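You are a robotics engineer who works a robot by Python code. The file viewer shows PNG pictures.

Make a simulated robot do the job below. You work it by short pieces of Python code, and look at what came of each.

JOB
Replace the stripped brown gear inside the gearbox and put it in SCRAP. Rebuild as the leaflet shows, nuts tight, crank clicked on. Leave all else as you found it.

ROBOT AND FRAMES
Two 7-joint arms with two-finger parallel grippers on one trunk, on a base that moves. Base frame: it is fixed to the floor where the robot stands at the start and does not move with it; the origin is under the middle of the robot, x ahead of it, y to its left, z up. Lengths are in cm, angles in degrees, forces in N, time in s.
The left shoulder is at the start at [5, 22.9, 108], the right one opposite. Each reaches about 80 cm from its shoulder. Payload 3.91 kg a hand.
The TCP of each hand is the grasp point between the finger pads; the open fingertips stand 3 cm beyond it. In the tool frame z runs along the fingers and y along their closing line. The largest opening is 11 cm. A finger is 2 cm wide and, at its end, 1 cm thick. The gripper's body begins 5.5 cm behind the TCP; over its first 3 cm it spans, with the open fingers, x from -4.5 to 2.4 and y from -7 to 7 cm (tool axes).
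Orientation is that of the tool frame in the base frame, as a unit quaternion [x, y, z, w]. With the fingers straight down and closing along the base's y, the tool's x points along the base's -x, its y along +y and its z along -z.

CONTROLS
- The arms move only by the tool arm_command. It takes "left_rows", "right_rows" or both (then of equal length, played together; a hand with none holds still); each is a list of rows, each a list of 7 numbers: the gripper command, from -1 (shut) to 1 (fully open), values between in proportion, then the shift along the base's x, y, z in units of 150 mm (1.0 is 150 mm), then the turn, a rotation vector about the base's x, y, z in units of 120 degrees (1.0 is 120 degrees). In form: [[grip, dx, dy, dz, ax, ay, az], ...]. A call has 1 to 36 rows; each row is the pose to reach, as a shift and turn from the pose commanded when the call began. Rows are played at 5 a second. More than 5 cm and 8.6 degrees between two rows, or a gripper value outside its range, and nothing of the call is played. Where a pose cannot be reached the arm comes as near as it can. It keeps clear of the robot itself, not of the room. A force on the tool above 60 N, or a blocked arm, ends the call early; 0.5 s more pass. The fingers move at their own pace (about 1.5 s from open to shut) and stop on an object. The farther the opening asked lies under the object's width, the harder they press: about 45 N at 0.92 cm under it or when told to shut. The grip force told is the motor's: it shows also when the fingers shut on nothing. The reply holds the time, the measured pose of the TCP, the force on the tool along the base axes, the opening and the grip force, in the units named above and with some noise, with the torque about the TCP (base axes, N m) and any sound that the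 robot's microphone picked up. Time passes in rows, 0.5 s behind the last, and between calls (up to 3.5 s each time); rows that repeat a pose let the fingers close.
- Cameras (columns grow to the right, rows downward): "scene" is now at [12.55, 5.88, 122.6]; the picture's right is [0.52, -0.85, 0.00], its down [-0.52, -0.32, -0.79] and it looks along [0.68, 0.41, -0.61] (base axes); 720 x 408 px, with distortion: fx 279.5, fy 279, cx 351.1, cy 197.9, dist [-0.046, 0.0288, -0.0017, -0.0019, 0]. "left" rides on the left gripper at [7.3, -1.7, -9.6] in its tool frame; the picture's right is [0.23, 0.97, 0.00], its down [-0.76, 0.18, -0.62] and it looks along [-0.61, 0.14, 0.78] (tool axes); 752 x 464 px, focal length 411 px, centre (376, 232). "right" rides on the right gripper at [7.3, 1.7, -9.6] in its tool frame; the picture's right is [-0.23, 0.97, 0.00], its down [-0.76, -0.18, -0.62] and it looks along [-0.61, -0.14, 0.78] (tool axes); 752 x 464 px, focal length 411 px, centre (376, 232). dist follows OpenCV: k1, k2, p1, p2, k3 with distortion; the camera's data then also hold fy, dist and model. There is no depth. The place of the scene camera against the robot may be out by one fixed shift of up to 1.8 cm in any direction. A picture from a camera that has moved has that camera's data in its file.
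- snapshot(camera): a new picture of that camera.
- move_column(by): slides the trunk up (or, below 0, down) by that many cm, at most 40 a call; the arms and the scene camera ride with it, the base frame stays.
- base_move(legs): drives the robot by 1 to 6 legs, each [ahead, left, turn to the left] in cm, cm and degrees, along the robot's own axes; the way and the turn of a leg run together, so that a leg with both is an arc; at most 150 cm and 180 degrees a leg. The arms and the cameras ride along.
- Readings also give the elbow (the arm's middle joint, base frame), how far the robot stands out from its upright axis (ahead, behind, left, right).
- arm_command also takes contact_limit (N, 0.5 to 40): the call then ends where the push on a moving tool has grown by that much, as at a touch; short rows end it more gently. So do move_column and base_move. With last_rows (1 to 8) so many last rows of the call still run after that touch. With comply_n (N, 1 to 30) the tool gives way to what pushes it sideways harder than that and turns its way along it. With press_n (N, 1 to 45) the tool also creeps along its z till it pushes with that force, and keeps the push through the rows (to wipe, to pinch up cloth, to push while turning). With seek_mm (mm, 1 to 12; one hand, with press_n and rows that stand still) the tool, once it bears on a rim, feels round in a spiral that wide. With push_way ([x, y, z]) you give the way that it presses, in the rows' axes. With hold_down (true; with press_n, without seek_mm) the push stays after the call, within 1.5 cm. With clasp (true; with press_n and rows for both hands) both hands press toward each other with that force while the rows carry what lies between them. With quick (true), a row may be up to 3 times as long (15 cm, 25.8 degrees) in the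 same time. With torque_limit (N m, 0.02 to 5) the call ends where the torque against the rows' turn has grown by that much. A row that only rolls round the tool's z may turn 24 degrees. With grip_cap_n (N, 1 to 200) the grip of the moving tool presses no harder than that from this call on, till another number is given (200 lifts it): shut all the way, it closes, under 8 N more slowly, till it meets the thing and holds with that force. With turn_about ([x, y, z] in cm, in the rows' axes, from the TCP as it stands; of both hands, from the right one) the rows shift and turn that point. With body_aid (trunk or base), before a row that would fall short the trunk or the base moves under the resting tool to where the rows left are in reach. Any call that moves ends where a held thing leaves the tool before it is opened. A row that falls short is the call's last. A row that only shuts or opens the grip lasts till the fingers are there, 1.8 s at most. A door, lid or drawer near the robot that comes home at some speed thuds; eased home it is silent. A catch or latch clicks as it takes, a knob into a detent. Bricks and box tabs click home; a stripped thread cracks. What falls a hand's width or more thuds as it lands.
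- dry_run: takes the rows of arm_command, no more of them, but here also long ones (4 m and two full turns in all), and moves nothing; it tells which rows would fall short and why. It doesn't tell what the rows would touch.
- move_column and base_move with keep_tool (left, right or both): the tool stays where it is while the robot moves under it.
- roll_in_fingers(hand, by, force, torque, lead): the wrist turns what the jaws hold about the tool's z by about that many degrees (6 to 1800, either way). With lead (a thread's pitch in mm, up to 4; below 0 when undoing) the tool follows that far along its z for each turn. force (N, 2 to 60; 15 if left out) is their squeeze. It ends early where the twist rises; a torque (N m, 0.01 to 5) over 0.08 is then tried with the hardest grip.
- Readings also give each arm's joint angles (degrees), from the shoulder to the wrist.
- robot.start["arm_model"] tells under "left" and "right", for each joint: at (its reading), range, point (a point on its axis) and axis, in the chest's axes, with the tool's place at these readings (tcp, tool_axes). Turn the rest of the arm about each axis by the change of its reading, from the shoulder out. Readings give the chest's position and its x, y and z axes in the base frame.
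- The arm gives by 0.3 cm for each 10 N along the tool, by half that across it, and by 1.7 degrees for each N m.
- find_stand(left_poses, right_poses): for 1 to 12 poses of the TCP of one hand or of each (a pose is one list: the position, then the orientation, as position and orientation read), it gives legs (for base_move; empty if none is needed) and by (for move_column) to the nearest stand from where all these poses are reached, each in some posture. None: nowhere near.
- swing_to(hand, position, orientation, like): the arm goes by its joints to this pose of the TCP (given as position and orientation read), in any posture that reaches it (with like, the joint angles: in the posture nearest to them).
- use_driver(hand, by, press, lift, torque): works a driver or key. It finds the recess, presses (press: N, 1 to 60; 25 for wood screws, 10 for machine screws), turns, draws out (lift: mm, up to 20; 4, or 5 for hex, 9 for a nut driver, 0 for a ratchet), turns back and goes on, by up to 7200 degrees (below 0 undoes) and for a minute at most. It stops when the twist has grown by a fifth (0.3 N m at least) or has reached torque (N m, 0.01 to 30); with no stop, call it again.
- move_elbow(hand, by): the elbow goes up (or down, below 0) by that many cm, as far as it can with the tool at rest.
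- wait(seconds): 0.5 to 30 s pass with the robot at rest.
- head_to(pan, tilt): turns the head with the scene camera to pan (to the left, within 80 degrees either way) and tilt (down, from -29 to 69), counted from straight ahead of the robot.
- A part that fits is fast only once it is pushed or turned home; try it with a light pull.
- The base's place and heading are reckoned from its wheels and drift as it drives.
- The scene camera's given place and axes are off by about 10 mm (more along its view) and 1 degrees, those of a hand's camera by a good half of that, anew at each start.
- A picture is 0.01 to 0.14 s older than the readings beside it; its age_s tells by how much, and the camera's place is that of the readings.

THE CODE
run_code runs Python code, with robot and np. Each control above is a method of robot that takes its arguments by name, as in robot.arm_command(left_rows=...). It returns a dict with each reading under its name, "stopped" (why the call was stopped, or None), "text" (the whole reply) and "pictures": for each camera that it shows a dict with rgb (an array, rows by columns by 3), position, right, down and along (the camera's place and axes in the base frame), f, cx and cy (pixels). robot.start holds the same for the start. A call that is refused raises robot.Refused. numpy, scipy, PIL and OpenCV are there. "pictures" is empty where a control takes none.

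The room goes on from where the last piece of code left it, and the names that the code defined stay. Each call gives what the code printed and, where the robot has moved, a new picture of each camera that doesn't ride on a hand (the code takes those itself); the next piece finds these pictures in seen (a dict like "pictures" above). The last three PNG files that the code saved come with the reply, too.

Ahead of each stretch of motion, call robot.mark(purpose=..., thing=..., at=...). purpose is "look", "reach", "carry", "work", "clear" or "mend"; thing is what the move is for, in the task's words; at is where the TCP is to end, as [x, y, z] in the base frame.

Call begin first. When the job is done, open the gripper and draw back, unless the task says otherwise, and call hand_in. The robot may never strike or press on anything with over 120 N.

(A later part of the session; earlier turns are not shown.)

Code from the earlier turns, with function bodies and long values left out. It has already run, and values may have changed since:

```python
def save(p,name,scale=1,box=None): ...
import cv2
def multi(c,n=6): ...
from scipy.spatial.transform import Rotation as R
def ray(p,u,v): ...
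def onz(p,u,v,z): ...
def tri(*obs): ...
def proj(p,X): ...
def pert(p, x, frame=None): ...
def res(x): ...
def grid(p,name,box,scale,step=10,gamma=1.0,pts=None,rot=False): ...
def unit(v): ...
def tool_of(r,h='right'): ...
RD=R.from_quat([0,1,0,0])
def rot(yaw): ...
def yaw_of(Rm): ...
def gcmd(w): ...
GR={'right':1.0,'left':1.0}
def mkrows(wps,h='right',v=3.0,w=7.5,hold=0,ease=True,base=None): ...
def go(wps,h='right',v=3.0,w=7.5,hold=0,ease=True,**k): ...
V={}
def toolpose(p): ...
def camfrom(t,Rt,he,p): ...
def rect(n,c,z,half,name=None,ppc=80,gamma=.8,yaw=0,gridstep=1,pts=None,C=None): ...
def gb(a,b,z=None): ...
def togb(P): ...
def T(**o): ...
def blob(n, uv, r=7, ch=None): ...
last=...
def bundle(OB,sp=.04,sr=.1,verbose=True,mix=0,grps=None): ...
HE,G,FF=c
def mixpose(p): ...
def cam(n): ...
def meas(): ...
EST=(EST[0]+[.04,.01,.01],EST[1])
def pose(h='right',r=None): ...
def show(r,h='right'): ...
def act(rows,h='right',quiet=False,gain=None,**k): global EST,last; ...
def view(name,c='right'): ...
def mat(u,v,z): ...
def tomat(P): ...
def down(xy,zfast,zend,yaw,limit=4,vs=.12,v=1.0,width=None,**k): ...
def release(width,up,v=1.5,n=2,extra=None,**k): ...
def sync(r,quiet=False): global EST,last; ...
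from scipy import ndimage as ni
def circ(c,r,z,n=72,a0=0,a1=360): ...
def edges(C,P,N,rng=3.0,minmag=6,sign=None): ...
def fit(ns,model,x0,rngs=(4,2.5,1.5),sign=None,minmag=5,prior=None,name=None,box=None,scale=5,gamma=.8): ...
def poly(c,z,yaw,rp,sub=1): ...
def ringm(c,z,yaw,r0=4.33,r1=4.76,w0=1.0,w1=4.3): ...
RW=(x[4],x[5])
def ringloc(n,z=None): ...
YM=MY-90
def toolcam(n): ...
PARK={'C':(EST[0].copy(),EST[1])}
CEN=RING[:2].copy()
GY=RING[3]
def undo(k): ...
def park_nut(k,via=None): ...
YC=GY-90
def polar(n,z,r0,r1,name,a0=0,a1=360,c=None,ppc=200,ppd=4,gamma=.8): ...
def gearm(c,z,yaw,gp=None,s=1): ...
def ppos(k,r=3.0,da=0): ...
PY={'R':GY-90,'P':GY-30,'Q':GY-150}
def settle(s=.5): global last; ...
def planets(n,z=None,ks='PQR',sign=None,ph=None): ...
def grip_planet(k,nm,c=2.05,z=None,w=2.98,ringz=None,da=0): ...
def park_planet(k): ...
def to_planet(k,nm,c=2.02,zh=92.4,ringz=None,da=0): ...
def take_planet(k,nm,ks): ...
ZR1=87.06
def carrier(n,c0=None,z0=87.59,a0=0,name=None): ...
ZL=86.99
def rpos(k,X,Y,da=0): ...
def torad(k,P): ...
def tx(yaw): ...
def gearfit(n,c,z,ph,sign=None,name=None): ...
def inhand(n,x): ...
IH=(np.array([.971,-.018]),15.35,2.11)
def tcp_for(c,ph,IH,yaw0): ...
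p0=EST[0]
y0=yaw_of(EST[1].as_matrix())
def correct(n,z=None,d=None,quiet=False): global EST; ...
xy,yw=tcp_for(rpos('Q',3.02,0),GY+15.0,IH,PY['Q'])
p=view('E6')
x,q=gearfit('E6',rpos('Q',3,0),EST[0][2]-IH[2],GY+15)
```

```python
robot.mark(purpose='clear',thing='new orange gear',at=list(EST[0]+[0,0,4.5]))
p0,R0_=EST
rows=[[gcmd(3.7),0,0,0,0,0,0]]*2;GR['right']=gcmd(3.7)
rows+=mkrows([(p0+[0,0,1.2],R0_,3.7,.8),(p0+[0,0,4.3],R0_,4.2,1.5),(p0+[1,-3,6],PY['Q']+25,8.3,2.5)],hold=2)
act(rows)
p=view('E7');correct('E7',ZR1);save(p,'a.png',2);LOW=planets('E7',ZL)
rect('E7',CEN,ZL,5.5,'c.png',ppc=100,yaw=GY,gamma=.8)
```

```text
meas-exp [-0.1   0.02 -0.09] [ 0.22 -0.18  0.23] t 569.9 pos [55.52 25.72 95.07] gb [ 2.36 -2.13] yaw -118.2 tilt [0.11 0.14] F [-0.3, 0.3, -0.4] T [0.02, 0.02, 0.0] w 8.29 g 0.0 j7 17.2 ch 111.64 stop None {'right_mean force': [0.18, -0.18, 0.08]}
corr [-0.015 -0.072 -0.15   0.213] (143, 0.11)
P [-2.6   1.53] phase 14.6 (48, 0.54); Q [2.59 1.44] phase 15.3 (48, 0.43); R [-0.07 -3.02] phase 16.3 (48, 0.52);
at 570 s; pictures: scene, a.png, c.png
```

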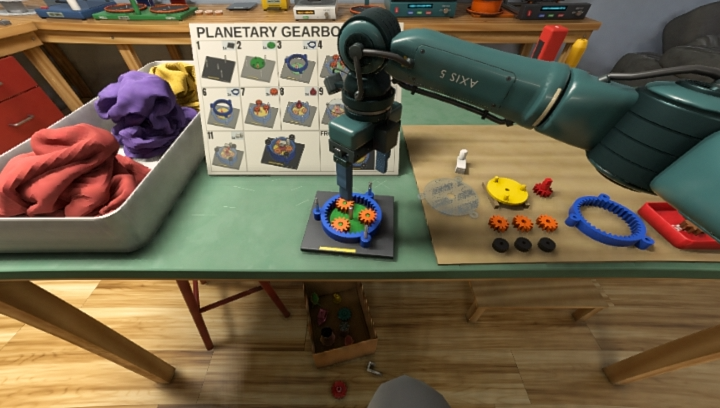

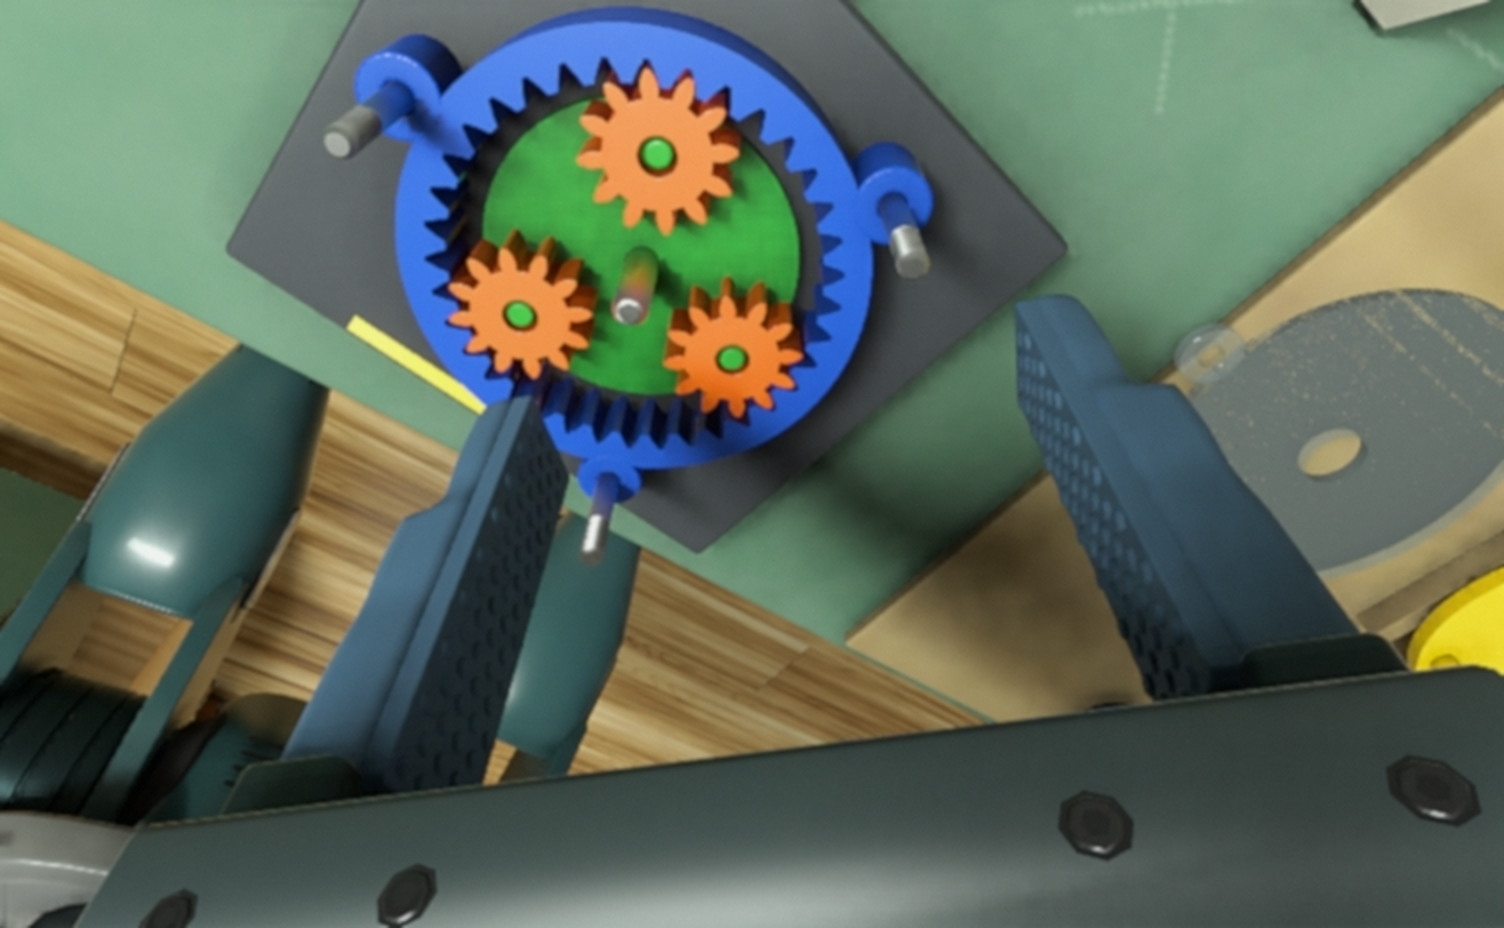

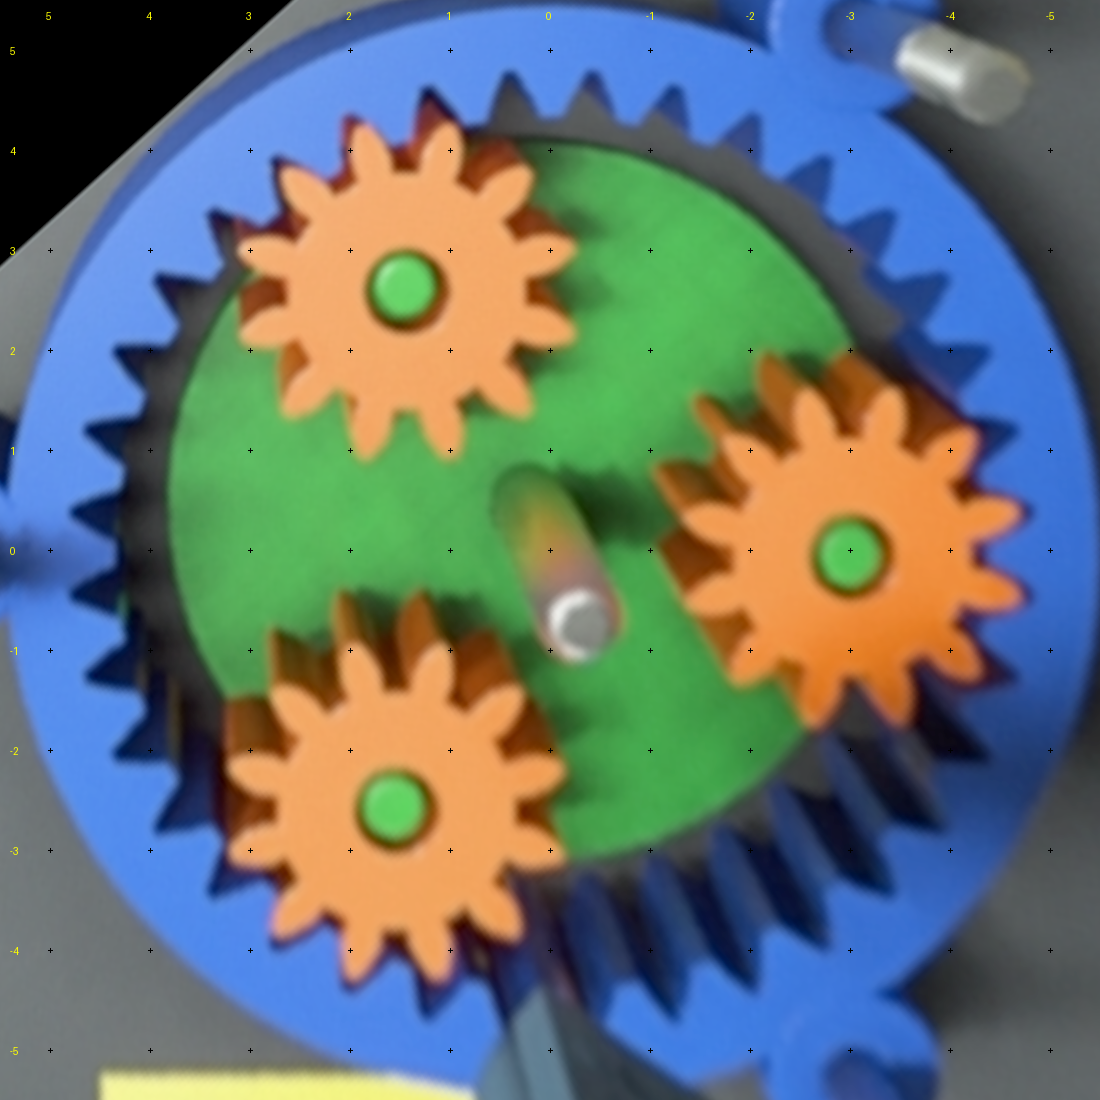

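```python
pk,Rk=PARK['carrier']
robot.mark(purpose='reach',thing='yellow carrier',at=list(pk))
go([([59,17,95.5],-100,8.4),([*(pk[:2]+[-1.2,3.5]),94],YM),([*pk[:2],90.8],YM,8.4,1.6)],v=4,hold=3)
p=view('K7');save(p,'a.png',2)
def carrier2(n,c,z,ph,name=None):
    x,q=fit(n,lambda x:circ(x[:2],x[2],z,120),[c[0],c[1],3.82],rngs=(6,3,1.5),sign=[-1,-1,.3],minmag=3,name=name)
    return x,q
x,q=carrier2('K7',pk,86.5,0,'b.png');print(x,q)
x3,q=carrier2('K3',CEN,87.59,0);print(x3,togb(x3[:2]),q,inhand('K3',x3))
```

```text
meas-exp [-0.16 -0.09 -0.09] [-0.16  0.16  0.29] t 573.0 pos [66.35 -1.4  90.75] gb [  9.98 -30.32] yaw -76.3 tilt [-0.1 -0.1] F [0.0, -0.6, 0.2] T [-0.01, 0.02, 0.02] w 8.37 g 0.1 j7 -58.9 ch 111.64 stop None {'right_mean force': [0.18, -0.05, -0.16]}
[66.35926419 -1.23388119  3.8156258 ] (116, 0.11)
[52.9589339  27.55518825  3.82842971] [ 0.03 -0.01] (118, 0.15) (array([ 0.022, -0.018]), np.float64(27.2))
at 573 s; pictures: scene, a.png, b.png
```

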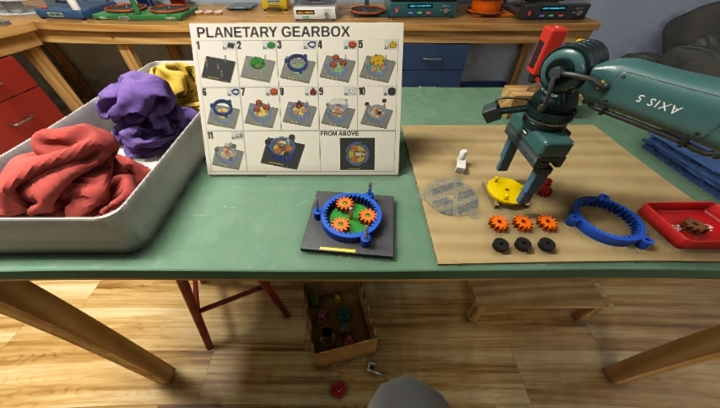

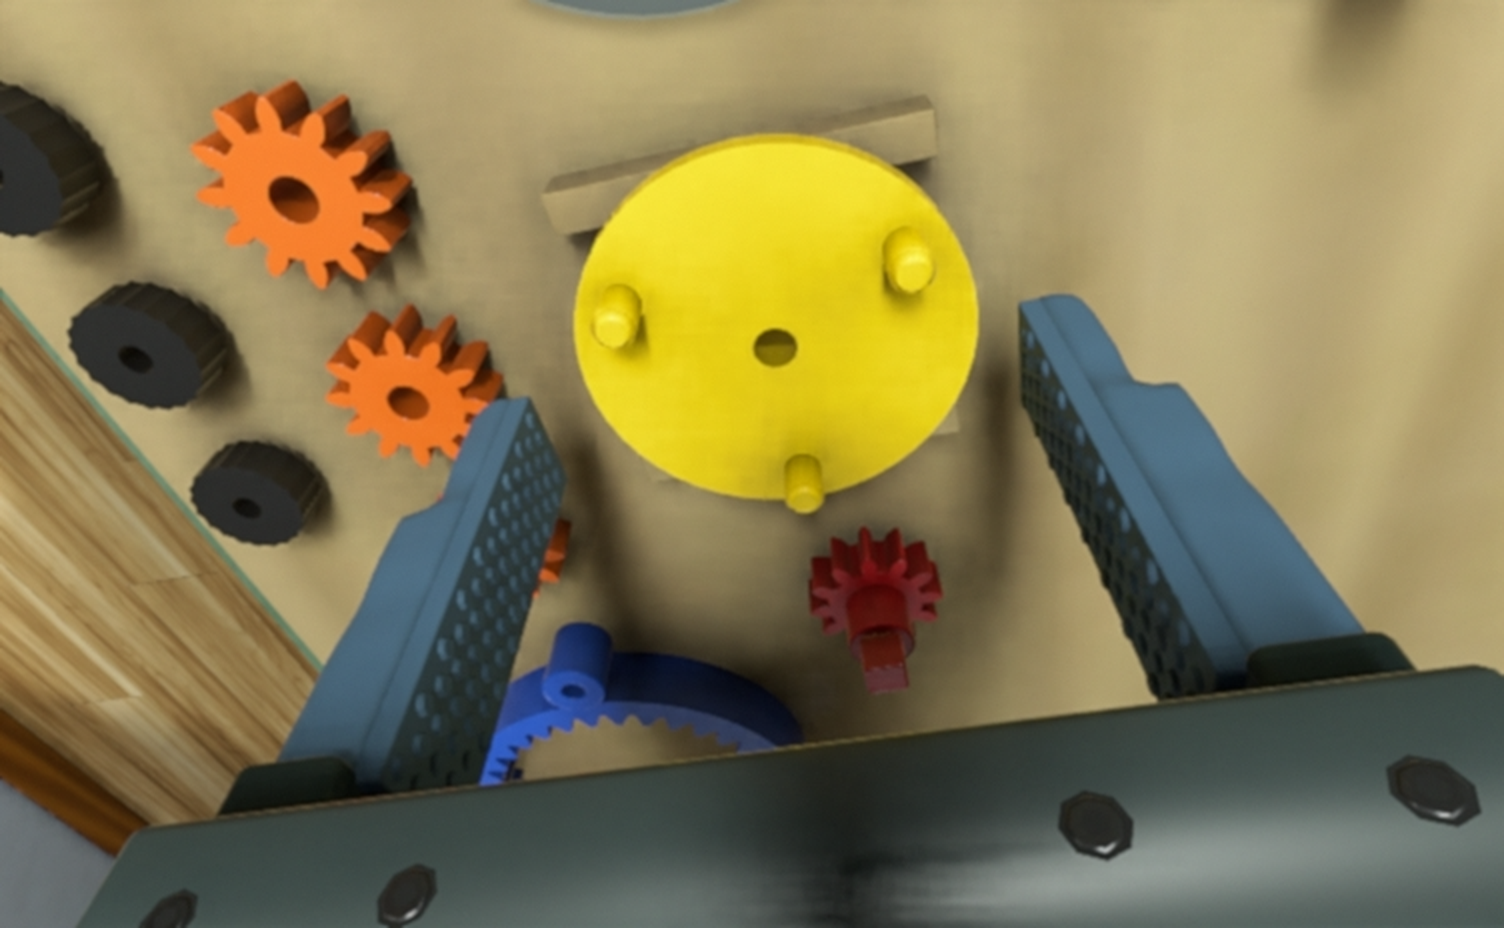

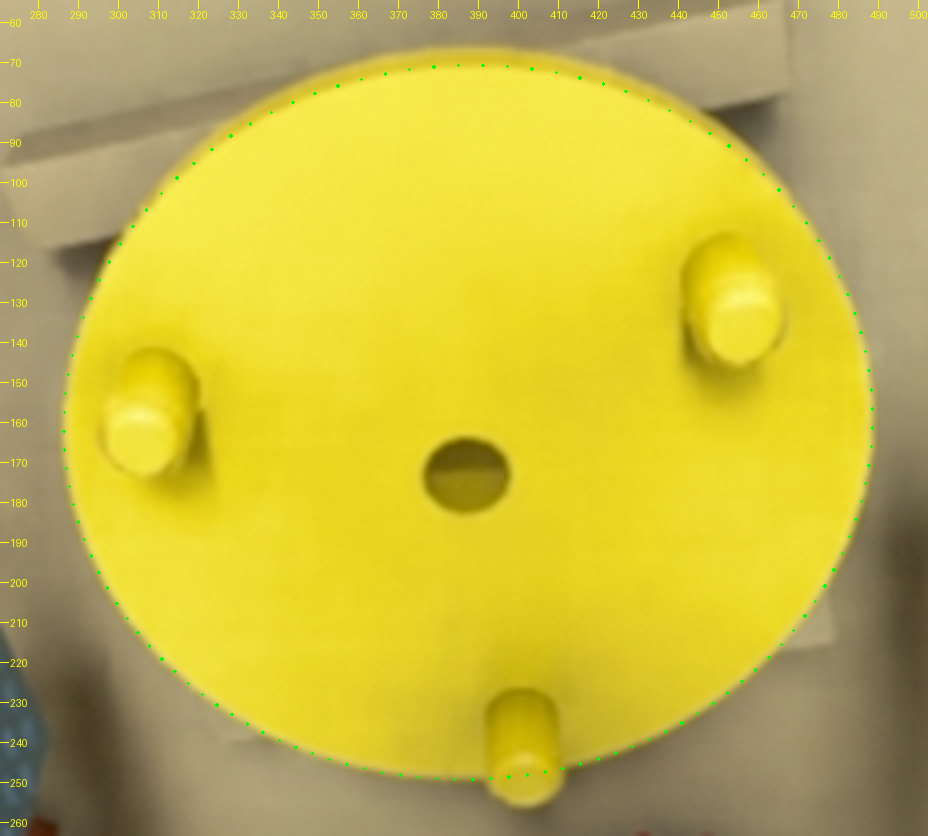

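```python
xy=x[:2]-rot(-76.7).as_matrix()[:2,:2]@[.02,-.018]
r=go([([*xy,89.6],-76.7,8.3,.5),([*xy,88.95],-76.7,8.2,.25)],ease=False,hold=2,contact_limit=3)
view('K8');x,q=carrier2('K8',x,86.5,0);print(x,q,inhand('K8',x))
xy=x[:2]-rot(-76.7).as_matrix()[:2,:2]@[.02,-.018]
rows=mkrows([([*xy,EST[0][2]],-76.7,7.9)],ease=False);rows+=[[gcmd(7.1)]+rows[-1][1:]]*3
act(rows)
p=view('K9')
def flipcam(n):
    # camera of a picture with the tool at the origin, pointing down, yaw 0
    return camfrom(np.zeros(3),RD.as_matrix(),HE,V[n])
def reg(na,nb,z,r0,r1,c=(0,0),half=None,ppc=40,motion=cv2.MOTION_AFFINE,ch=None):
    """in-hand change from picture na to nb of a flat face z below the TCP"""
    half=half or r1+.5
    A=rect(None,c,-z,half,C=flipcam(na),ppc=ppc).astype(np.float32);B=rect(None,c,-z,half,C=flipcam(nb),ppc=ppc).astype(np.float32)
    f=(lambda a:a.mean(2)) if ch is None else (lambda a:a@np.array(ch,np.float32))
    hp=lambda a:ni.gaussian_filter(a,1)-ni.gaussian_filter(a,8)
    N=A.shape[0];yy,xx=np.mgrid[:N,:N];rr=np.hypot(xx-N/2+.5,yy-N/2+.5)/ppc;m=((rr>=r0)&(rr<=r1)).astype(np.uint8)
    W=np.eye(2,3,dtype=np.float32)
    cc,W=cv2.findTransformECC(hp(f(A)),hp(f(B)),W,motion,(3,200,1e-7),m,1)
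    c0=np.array([N/2-.5]*2);d=(W[:,:2]@c0+W[:,2]-c0)/ppc
    s=np.sqrt(np.linalg.det(W[:,:2]));ang=-np.degrees(np.arctan2(W[1,0]-W[0,1],W[0,0]+W[1,1]))
    return dict(cc=round(cc,3),toolx=round(float(d[1]),3),tooly=round(float(-d[0]),3),yaw=round(float(ang),2),scale=round(float(s),4),up=round(float((1-1/s)*(9.43+z)),3))
print(reg('K5','K9',2.43,0,3.7),reg('K4','K5',2.43,0,3.7))
for n in ('K3','K5','K9'):
    print(n,fit(flipcam(n),lambda x:circ(x[:2],x[2],-2.43,120),[0,0,3.82],rngs=(6,3,1.5),sign=[-1,-1,.3],minmag=3))
a=V['K5']['rgb'].copy();a[...,1]=V['K9']['rgb'][...,0];a[...,2]=V['K9']['rgb'][...,0]
grid(dict(rgb=a),'a.png',(260,70,520,310),4)
```

```text
meas-exp [ 0.08 -0.01 -0.07] [-0.2   0.06  0.3 ] t 574.6 pos [66.41 -1.25 88.93] gb [ 10.05 -30.18] yaw -76.6 tilt [-0.02 -0.06] F [0.7, 0.0, 0.2] T [0.03, -0.02, 0.0] w 8.27 g 0.1 j7 -58.7 ch 111.64 stop None {'right_mean force': [-0.65, 0.12, -0.08]}
[66.37576282 -1.27934247  3.82022487] (117, 0.19) (array([-0.018, -0.036]), np.float64(20.43))
meas-exp [ 0.05 -0.05  0.05] [-0.21  0.08  0.33] t 575.7 pos [66.41 -1.31 88.94] gb [ 10.05 -30.24] yaw -76.6 tilt [-0.02 -0.06] F [-0.3, 0.1, 0.7] T [0.02, 0.0, 0.01] w 7.49 g 19.1 j7 -58.8 ch 111.64 stop None {'right_mean force': [-0.29, 0.39, 0.39]}
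{'cc': 0.982, 'toolx': -0.04, 'tooly': -0.001, 'yaw': -0.32, 'scale': 0.9982, 'up': -0.021} {'cc': 0.909, 'toolx': -0.002, 'tooly': -0.002, 'yaw': -0.05, 'scale': 1.0024, 'up': 0.028}
K3 (array([-0.02443192, -0.01608541,  3.8276213 ]), (118, 0.12))
K5 (array([-0.03069604, -0.01698749,  3.81787889]), (116, 0.18))
K9 (array([ 0.01091601, -0.01072269,  3.81489999]), (116, 0.2))
at 576 s; pictures: scene, a.png
```

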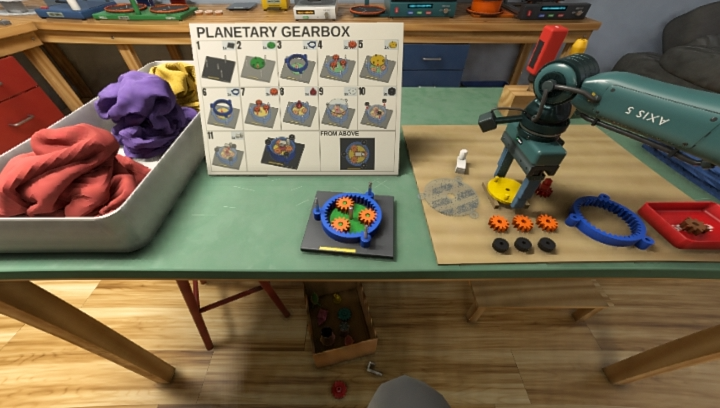

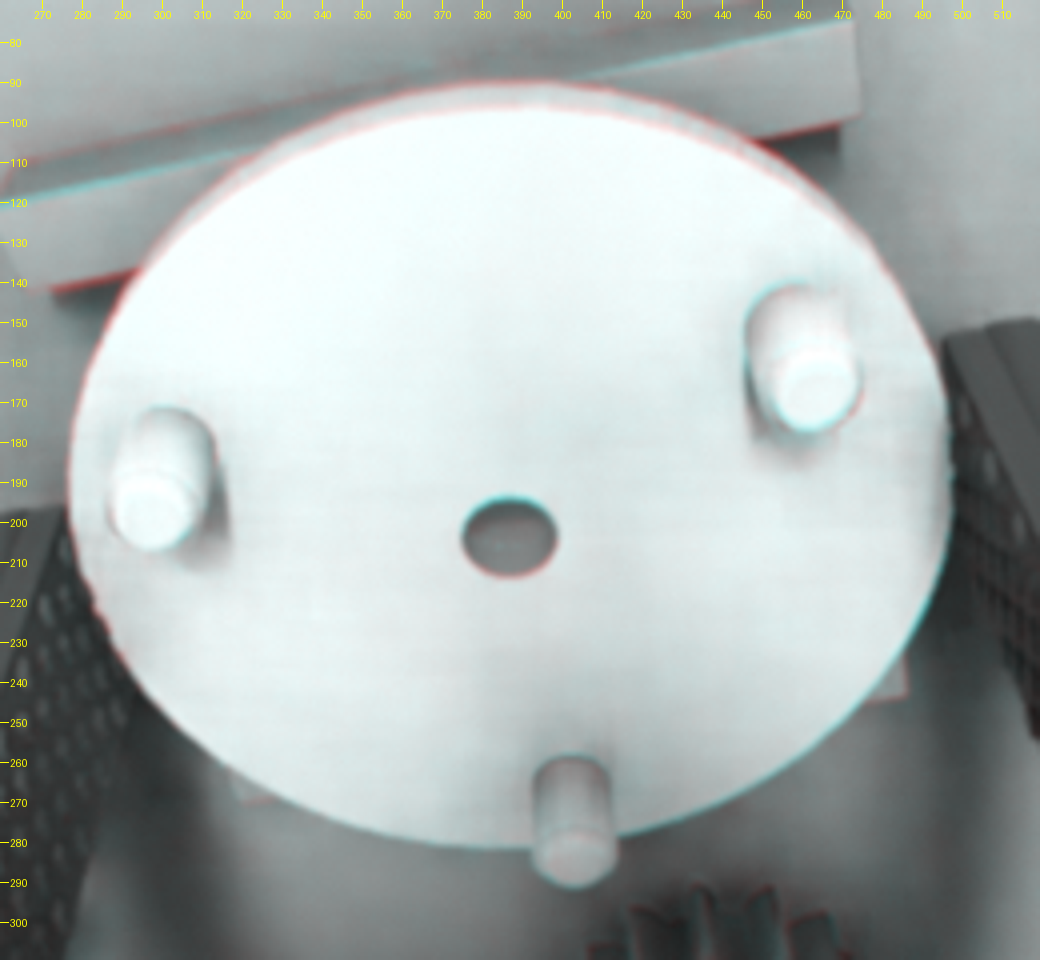

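```python
C=flipcam('K9');Pn=np.array([onz(C,*uv,-1.42)[:2] for uv in ((297.3,197.3),(461.7,166.3),(403,283.5))]);c0=Pn.mean(0)
ang=[(np.degrees(np.arctan2(*(q-c0)[::-1]))) for q in Pn];print(c0,ang,np.linalg.norm(Pn-c0,axis=1))
kyaw=np.mean([(a+60)%120-60 for a in ang]);print(kyaw)   # pin R lies along the hand's yaw direction when 0
IHK=np.array([-.015,-.012])
yw=YC-kyaw-2.2
xy=CEN-rot(yw).as_matrix()[:2,:2]@IHK
robot.mark(purpose='carry',thing='yellow carrier',at=[*xy,90.0])
p0=EST[0];y0=yaw_of(EST[1].as_matrix())
go([(p0+[0,0,2.5],y0,None,1.5),(p0+[-1.5,4,6.3],y0-1),([*(xy+[1.5,-5]),96.3],yw),([*xy,95.3],yw,None,2),([*xy,93.2],yw,None,1.2)],v=3.8,hold=4)
p=view('K10');correct('K10',ZR1);show(last);save(p,'a.png',2);print(EST[0][:2]-xy,yaw_of(EST[1].as_matrix())-yw);print(reg('K9','K10',2.43,0,3.7))
```

```text
[-0.04234537 -0.02367341] [np.float64(-120.23325891769504), np.float64(119.95101237049772), np.float64(-0.1606650892396772)] [2.99202395 2.99320692 3.00094695]
-0.14763721214566536
meas-exp [ 0.06 -0.01 -0.01] [ 0.4  -0.03 -0.07] t 579.8 pos [52.98 27.57 93.19] gb [0.05 0.  ] yaw -85.5 tilt [0.02 0.24] F [0.4, 0.3, -0.4] T [0.01, 0.01, 0.0] w 7.49 g 18.9 j7 -11.3 ch 111.64 stop None {'right_mean force': [-0.18, 0.04, -0.15]}
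corr [-0.081 -0.06  -0.004  0.117] (82, 0.11)
t 579.8 pos [53.06 27.63 93.2 ] gb [0.13 0.05] yaw -85.6 tilt [0.02 0.24] F [0.4, 0.3, -0.4] T [0.01, 0.01, 0.0] w 7.49 g 18.9 j7 -11.3 ch 111.64 stop None {'right_mean force': [-0.18, 0.04, -0.15]}
[0.11509719 0.05192461] -0.16098391811748058
{'cc': 0.91, 'toolx': 0.005, 'tooly': 0.002, 'yaw': 0.08, 'scale': 0.994, 'up': -0.072}
at 580 s; pictures: scene, a.png
```

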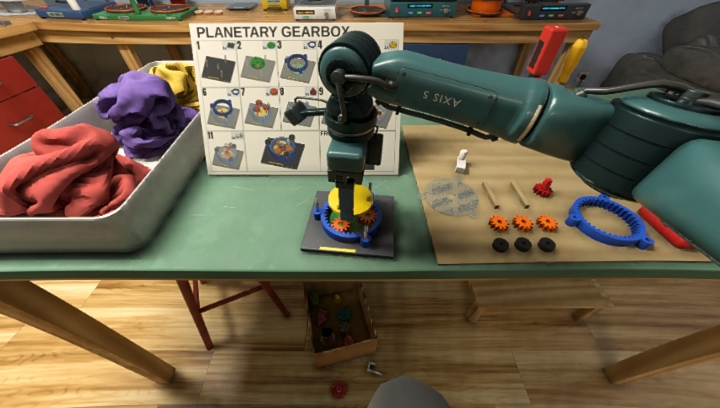

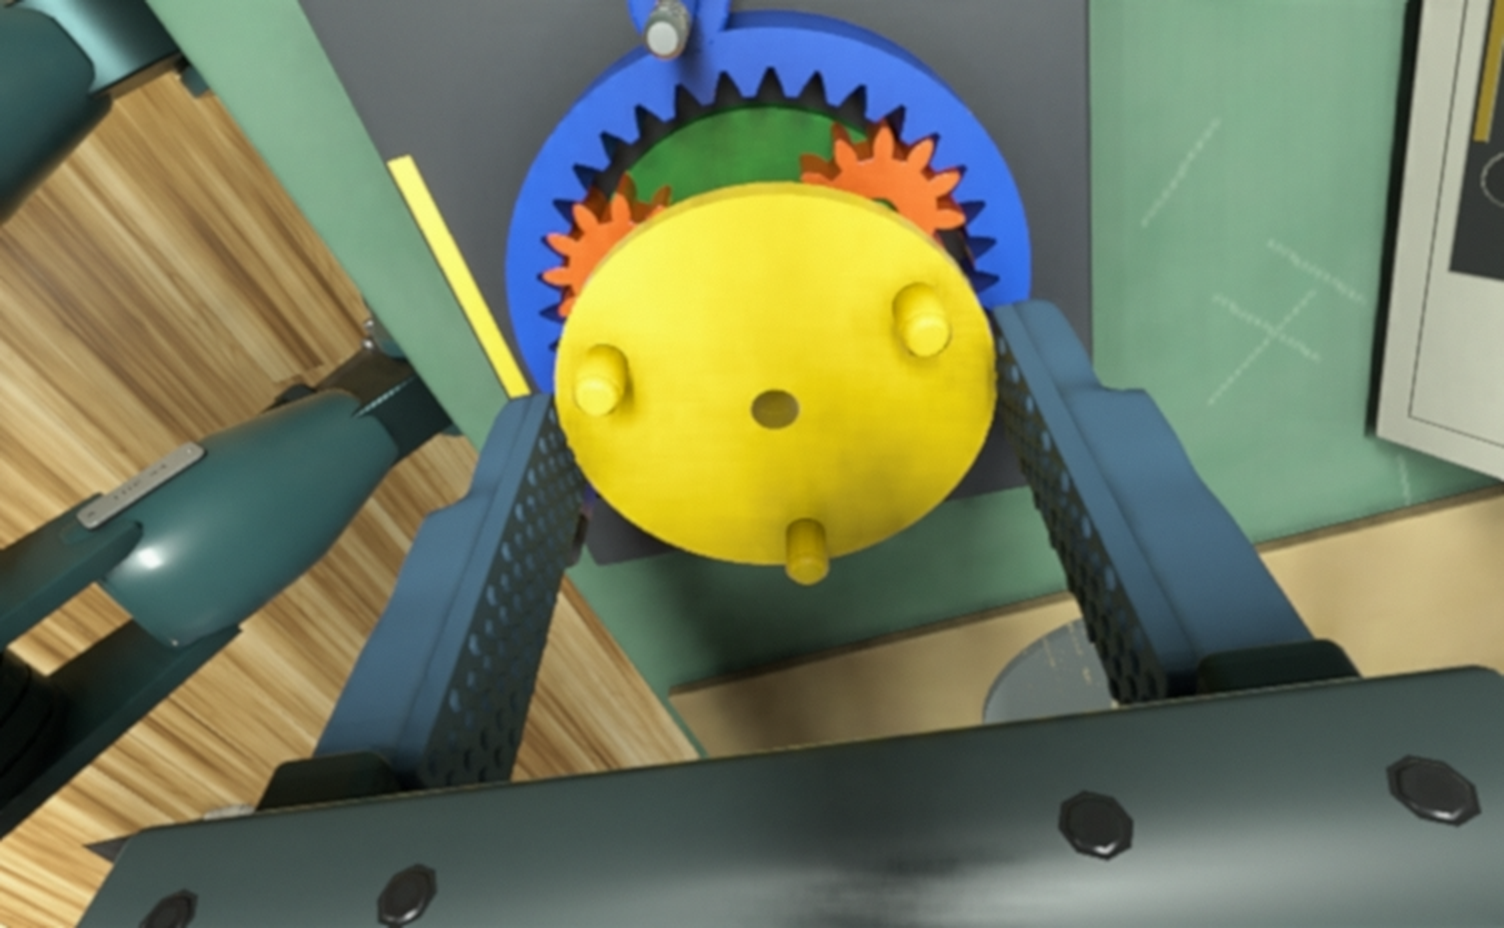

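```python
r=go([([*xy,93.05],yw,None,.07),([*xy,92.4],yw,None,.12),([*xy,91.4],yw,None,.25),([*xy,90.8],yw,None,.12),([*xy,90.25],yw+2.2,None,.14),([*xy,89.8],yw+2.2,None,.12)],ease=False,contact_limit=4)
p=view('K11');correct('K11',ZR1);show(last);save(p,'a.png',2);print(reg('K10','K11',2.43,.6,3.7))
```

```text
meas-exp [-0.13 -0.06  0.18] [-0.16 -0.08  0.05] t 585.5 pos [52.81 27.52 89.98] gb [-0.12 -0.03] yaw -83.2 tilt [ 0.08 -0.16] F [0.3, -0.2, -0.4] T [-0.02, 0.03, 0.01] w 7.49 g 19.0 j7 -13.6 ch 111.64 stop stopped in row 25 (right hand): the force on the tool changed by as much as was asked; the commanded pose now lies on the row's line, as far along as the tool got {'stopped in row 25 (right hand)': "the force on the tool changed by as much as was asked; the commanded pose now lies on the row's line, as far along as the tool got"}
corr [-0.094 -0.059 -0.014  0.174] (111, 0.12)
t 585.5 pos [52.91 27.58 89.99] gb [-0.02  0.02] yaw -83.3 tilt [ 0.08 -0.16] F [0.3, -0.2, -0.4] T [-0.02, 0.03, 0.01] w 7.49 g 19.0 j7 -13.6 ch 111.64 stop stopped in row 25 (right hand): the force on the tool changed by as much as was asked; the commanded pose now lies on the row's line, as far along as the tool got {'stopped in row 25 (right hand)': "the force on the tool changed by as much as was asked; the commanded pose now lies on the row's line, as far along as the tool got"}
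{'cc': 0.87, 'toolx': -0.013, 'tooly': -0.005, 'yaw': -0.05, 'scale': 0.9992, 'up': -0.01}
at 585 s; pictures: scene, a.png
```

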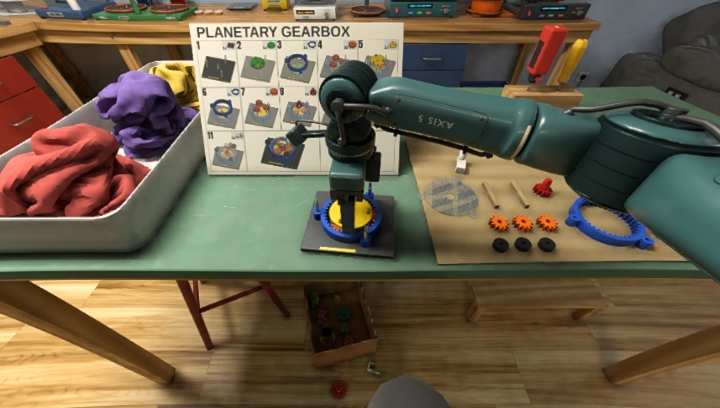

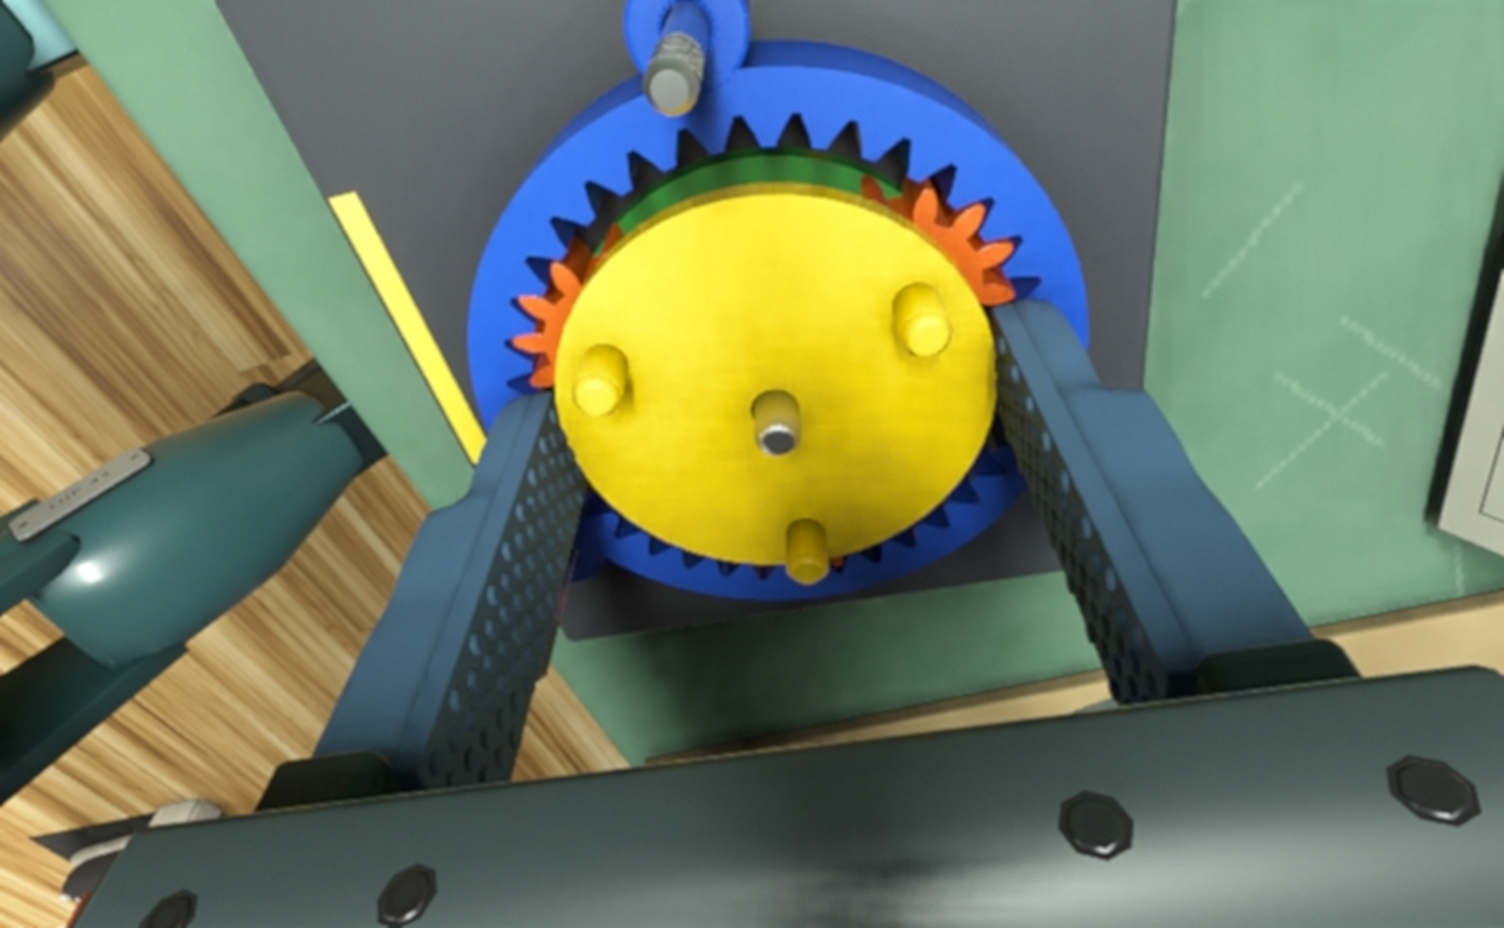

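```python
robot.mark(purpose='clear',thing='yellow carrier',at=list(EST[0]+[0,0,4]))
act(release(8.4,4.0,v=1.5));view('K12');correct('K12',ZR1);x,q=carrier2('K12',CEN,87.59,0);print(togb(x[:2]),x[2],q)
pr,Rr=PARK['ring'];yr=yaw_of(Rr.as_matrix())
robot.mark(purpose='reach',thing='upper blue ring',at=list(pr))
p0=EST[0]
go([(p0+[1,-5,1.8],YC+1,9.5),([*(pr[:2]+[-1,4]),94],yr,11),([*pr[:2],89.9],yr,11,1.6)],v=4.3,hold=4)
def ringfit(n,x0,rngs=(6,4,2.5,1.5)):
    return fit(n,lambda y:ringm(y[:2],y[2],y[3],w0=RW[0],w1=RW[1]),x0,rngs=rngs,sign=[-.6,-.3,1],minmag=3)
p=view('G7');save(p,'a.png',2)
x,q=ringfit('G7',[*pr[:2],86.5,yr+90]);print(x,q,x[:2]-EST[0][:2])
for n in ('G3','G4','G5'): print(n,ringfit(flipcam(n),[0,0,-1.64,90]))
```

```text
meas-exp [-0.1  -0.1   0.19] [ 0.02 -0.02  0.18] t 587.5 pos [52.88 27.55 94.05] gb [-0.05 -0.01] yaw -83.3 tilt [ 0.09 -0.15] F [1.2, 0.4, -0.5] T [0.0, 0.02, 0.01] w 8.41 g 0.1 j7 -13.2 ch 111.64 stop None {}
corr [-0.031 -0.011 -0.067  0.058] (144, 0.1)
[-0.03 -0.01] 3.8320665718910645 (117, 0.11)
meas-exp [-0.06  0.02 -0.07] [-0.13  0.07  0.01] t 591.5 pos [ 62.65 -17.94  89.86] gb [  4.39 -46.33] yaw -76.4 tilt [-0.04 -0.08] F [0.0, 0.6, -0.5] T [0.02, -0.01, -0.02] w 10.88 g 0.2 j7 -74.7 ch 111.64 stop None {'right_mean force': [-0.05, -0.12, 0.25]}
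[ 62.76863409 -17.91895935  86.4636149   13.49803139] (144, 0.13) [0.11965609 0.02439882]
G3 (array([-6.63910598e-03, -1.28481195e-02, -1.64371849e+00,  8.99166620e+01]), (140, 0.2))
G4 (array([-1.85178346e-02, -1.05335914e-02, -1.63100916e+00,  8.99172840e+01]), (143, 0.16))
G5 (array([-2.50940043e-02, -1.14249281e-02, -1.62095280e+00,  8.99098300e+01]), (144, 0.11))
at 592 s; pictures: scene, a.png
```

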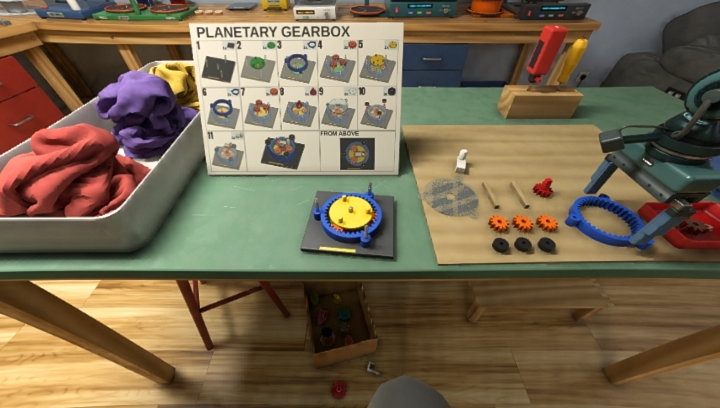

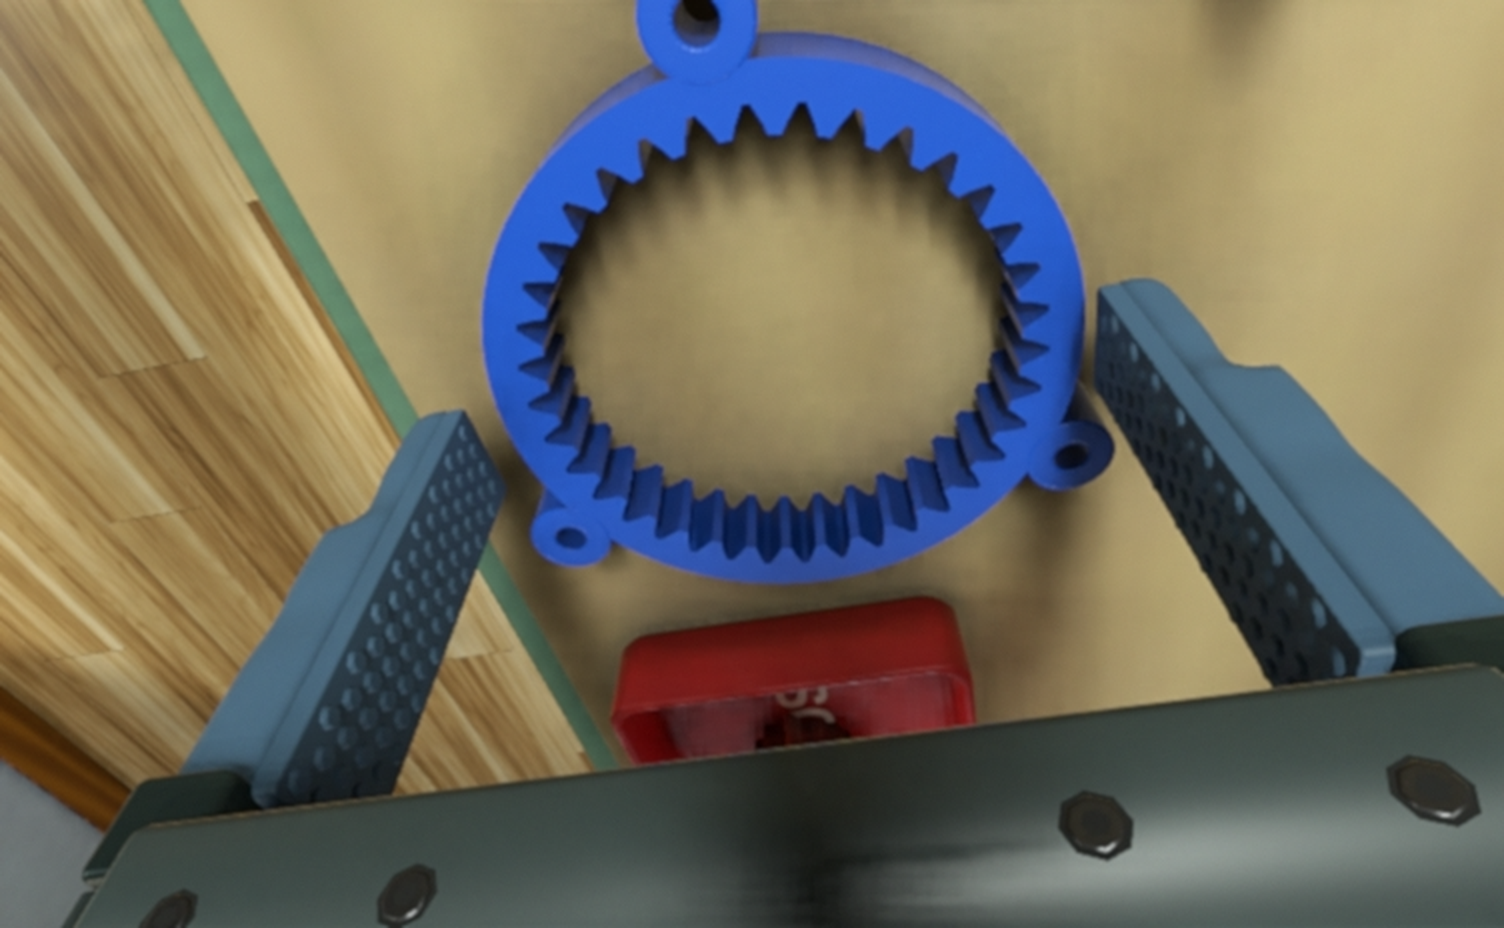

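```python
xy=x[:2]+[0.01,0.01];yr=x[3]-90+.08
r=go([([*xy,89.5],yr,11,.15)],ease=False,hold=3)
view('G8');x,q=ringfit('G8',x);print(x,q,x[:2]-EST[0][:2],inhand('G8',[x[0],x[1],x[3]]))
```

```text
meas-exp [-0.03 -0.12  0.09] [-0.13  0.1   0.02] t 592.8 pos [ 62.77 -17.94  89.53] gb [  4.51 -46.34] yaw -76.4 tilt [-0.03 -0.04] F [0.6, -0.5, 0.1] T [0.03, -0.02, -0.01] w 10.88 g 0.0 j7 -74.9 ch 111.64 stop None {'right_mean force': [0.02, -0.49, -0.26]}
[ 62.73559168 -17.94980055  86.46647784  13.4874181 ] (144, 0.15) [-0.0341826  -0.00601833] (array([ 0.002, -0.035]), np.float64(29.9))
at 593 s; pictures: scene
```

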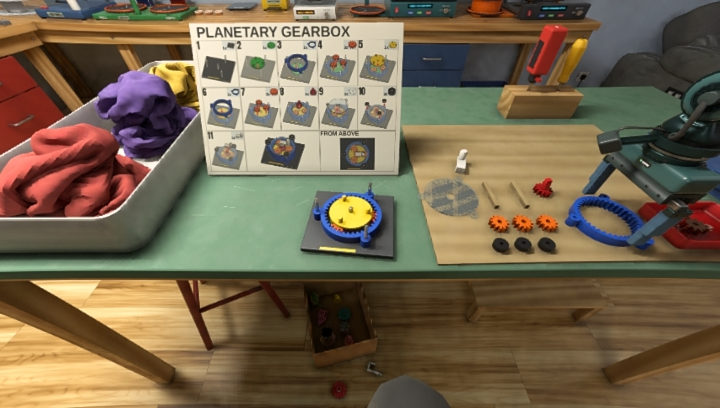

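```python
xy=x[:2]+.012*rot(yr).as_matrix()[:2,1]
r=go([([*xy,89.0],yr,11,.13),([*xy,88.1],yr,11,.25)],ease=False,hold=1,contact_limit=3)
view('G9');x,q=ringfit('G9',x);print(x,q,inhand('G9',[x[0],x[1],x[3]]))
if not r['stopped']:
    act([[gcmd(10.25),0,0,0,0,0,0]]*3)
    p=view('G10');IR,q=ringfit(flipcam('G10'),[0,0,-1.64,90]);print(IR,q);save(p,'a.png',2)
```

```text
meas-exp [ 0.03 -0.15 -0.06] [-0.07  0.09 -0.01] t 594.8 pos [ 62.76 -17.99  88.08] gb [  4.49 -46.39] yaw -76.4 tilt [-0.03 -0.02] F [-0.3, -0.2, -0.6] T [0.02, 0.0, -0.03] w 10.88 g 0.0 j7 -75.1 ch 111.64 stop None {}
[ 62.66715605 -17.88108864  86.54228693  13.53387843] (144, 0.15) (array([ 0.128, -0.061]), np.float64(29.96))
meas-exp [ 0.02 -0.11 -0.04] [-0.05  0.1   0.51] t 595.8 pos [ 62.76 -18.02  88.07] gb [  4.49 -46.42] yaw -76.3 tilt [-0.06 -0.04] F [-0.5, 0.9, -0.8] T [-0.03, -0.01, 0.02] w 10.67 g 22.7 j7 -75.7 ch 111.64 stop None {'right_mean force': [0.01, -0.19, 0.07]}
[-1.13402194e-01 -1.30934406e-02 -1.54309421e+00  8.97425130e+01] (144, 0.17)
at 596 s; pictures: scene, a.png
```

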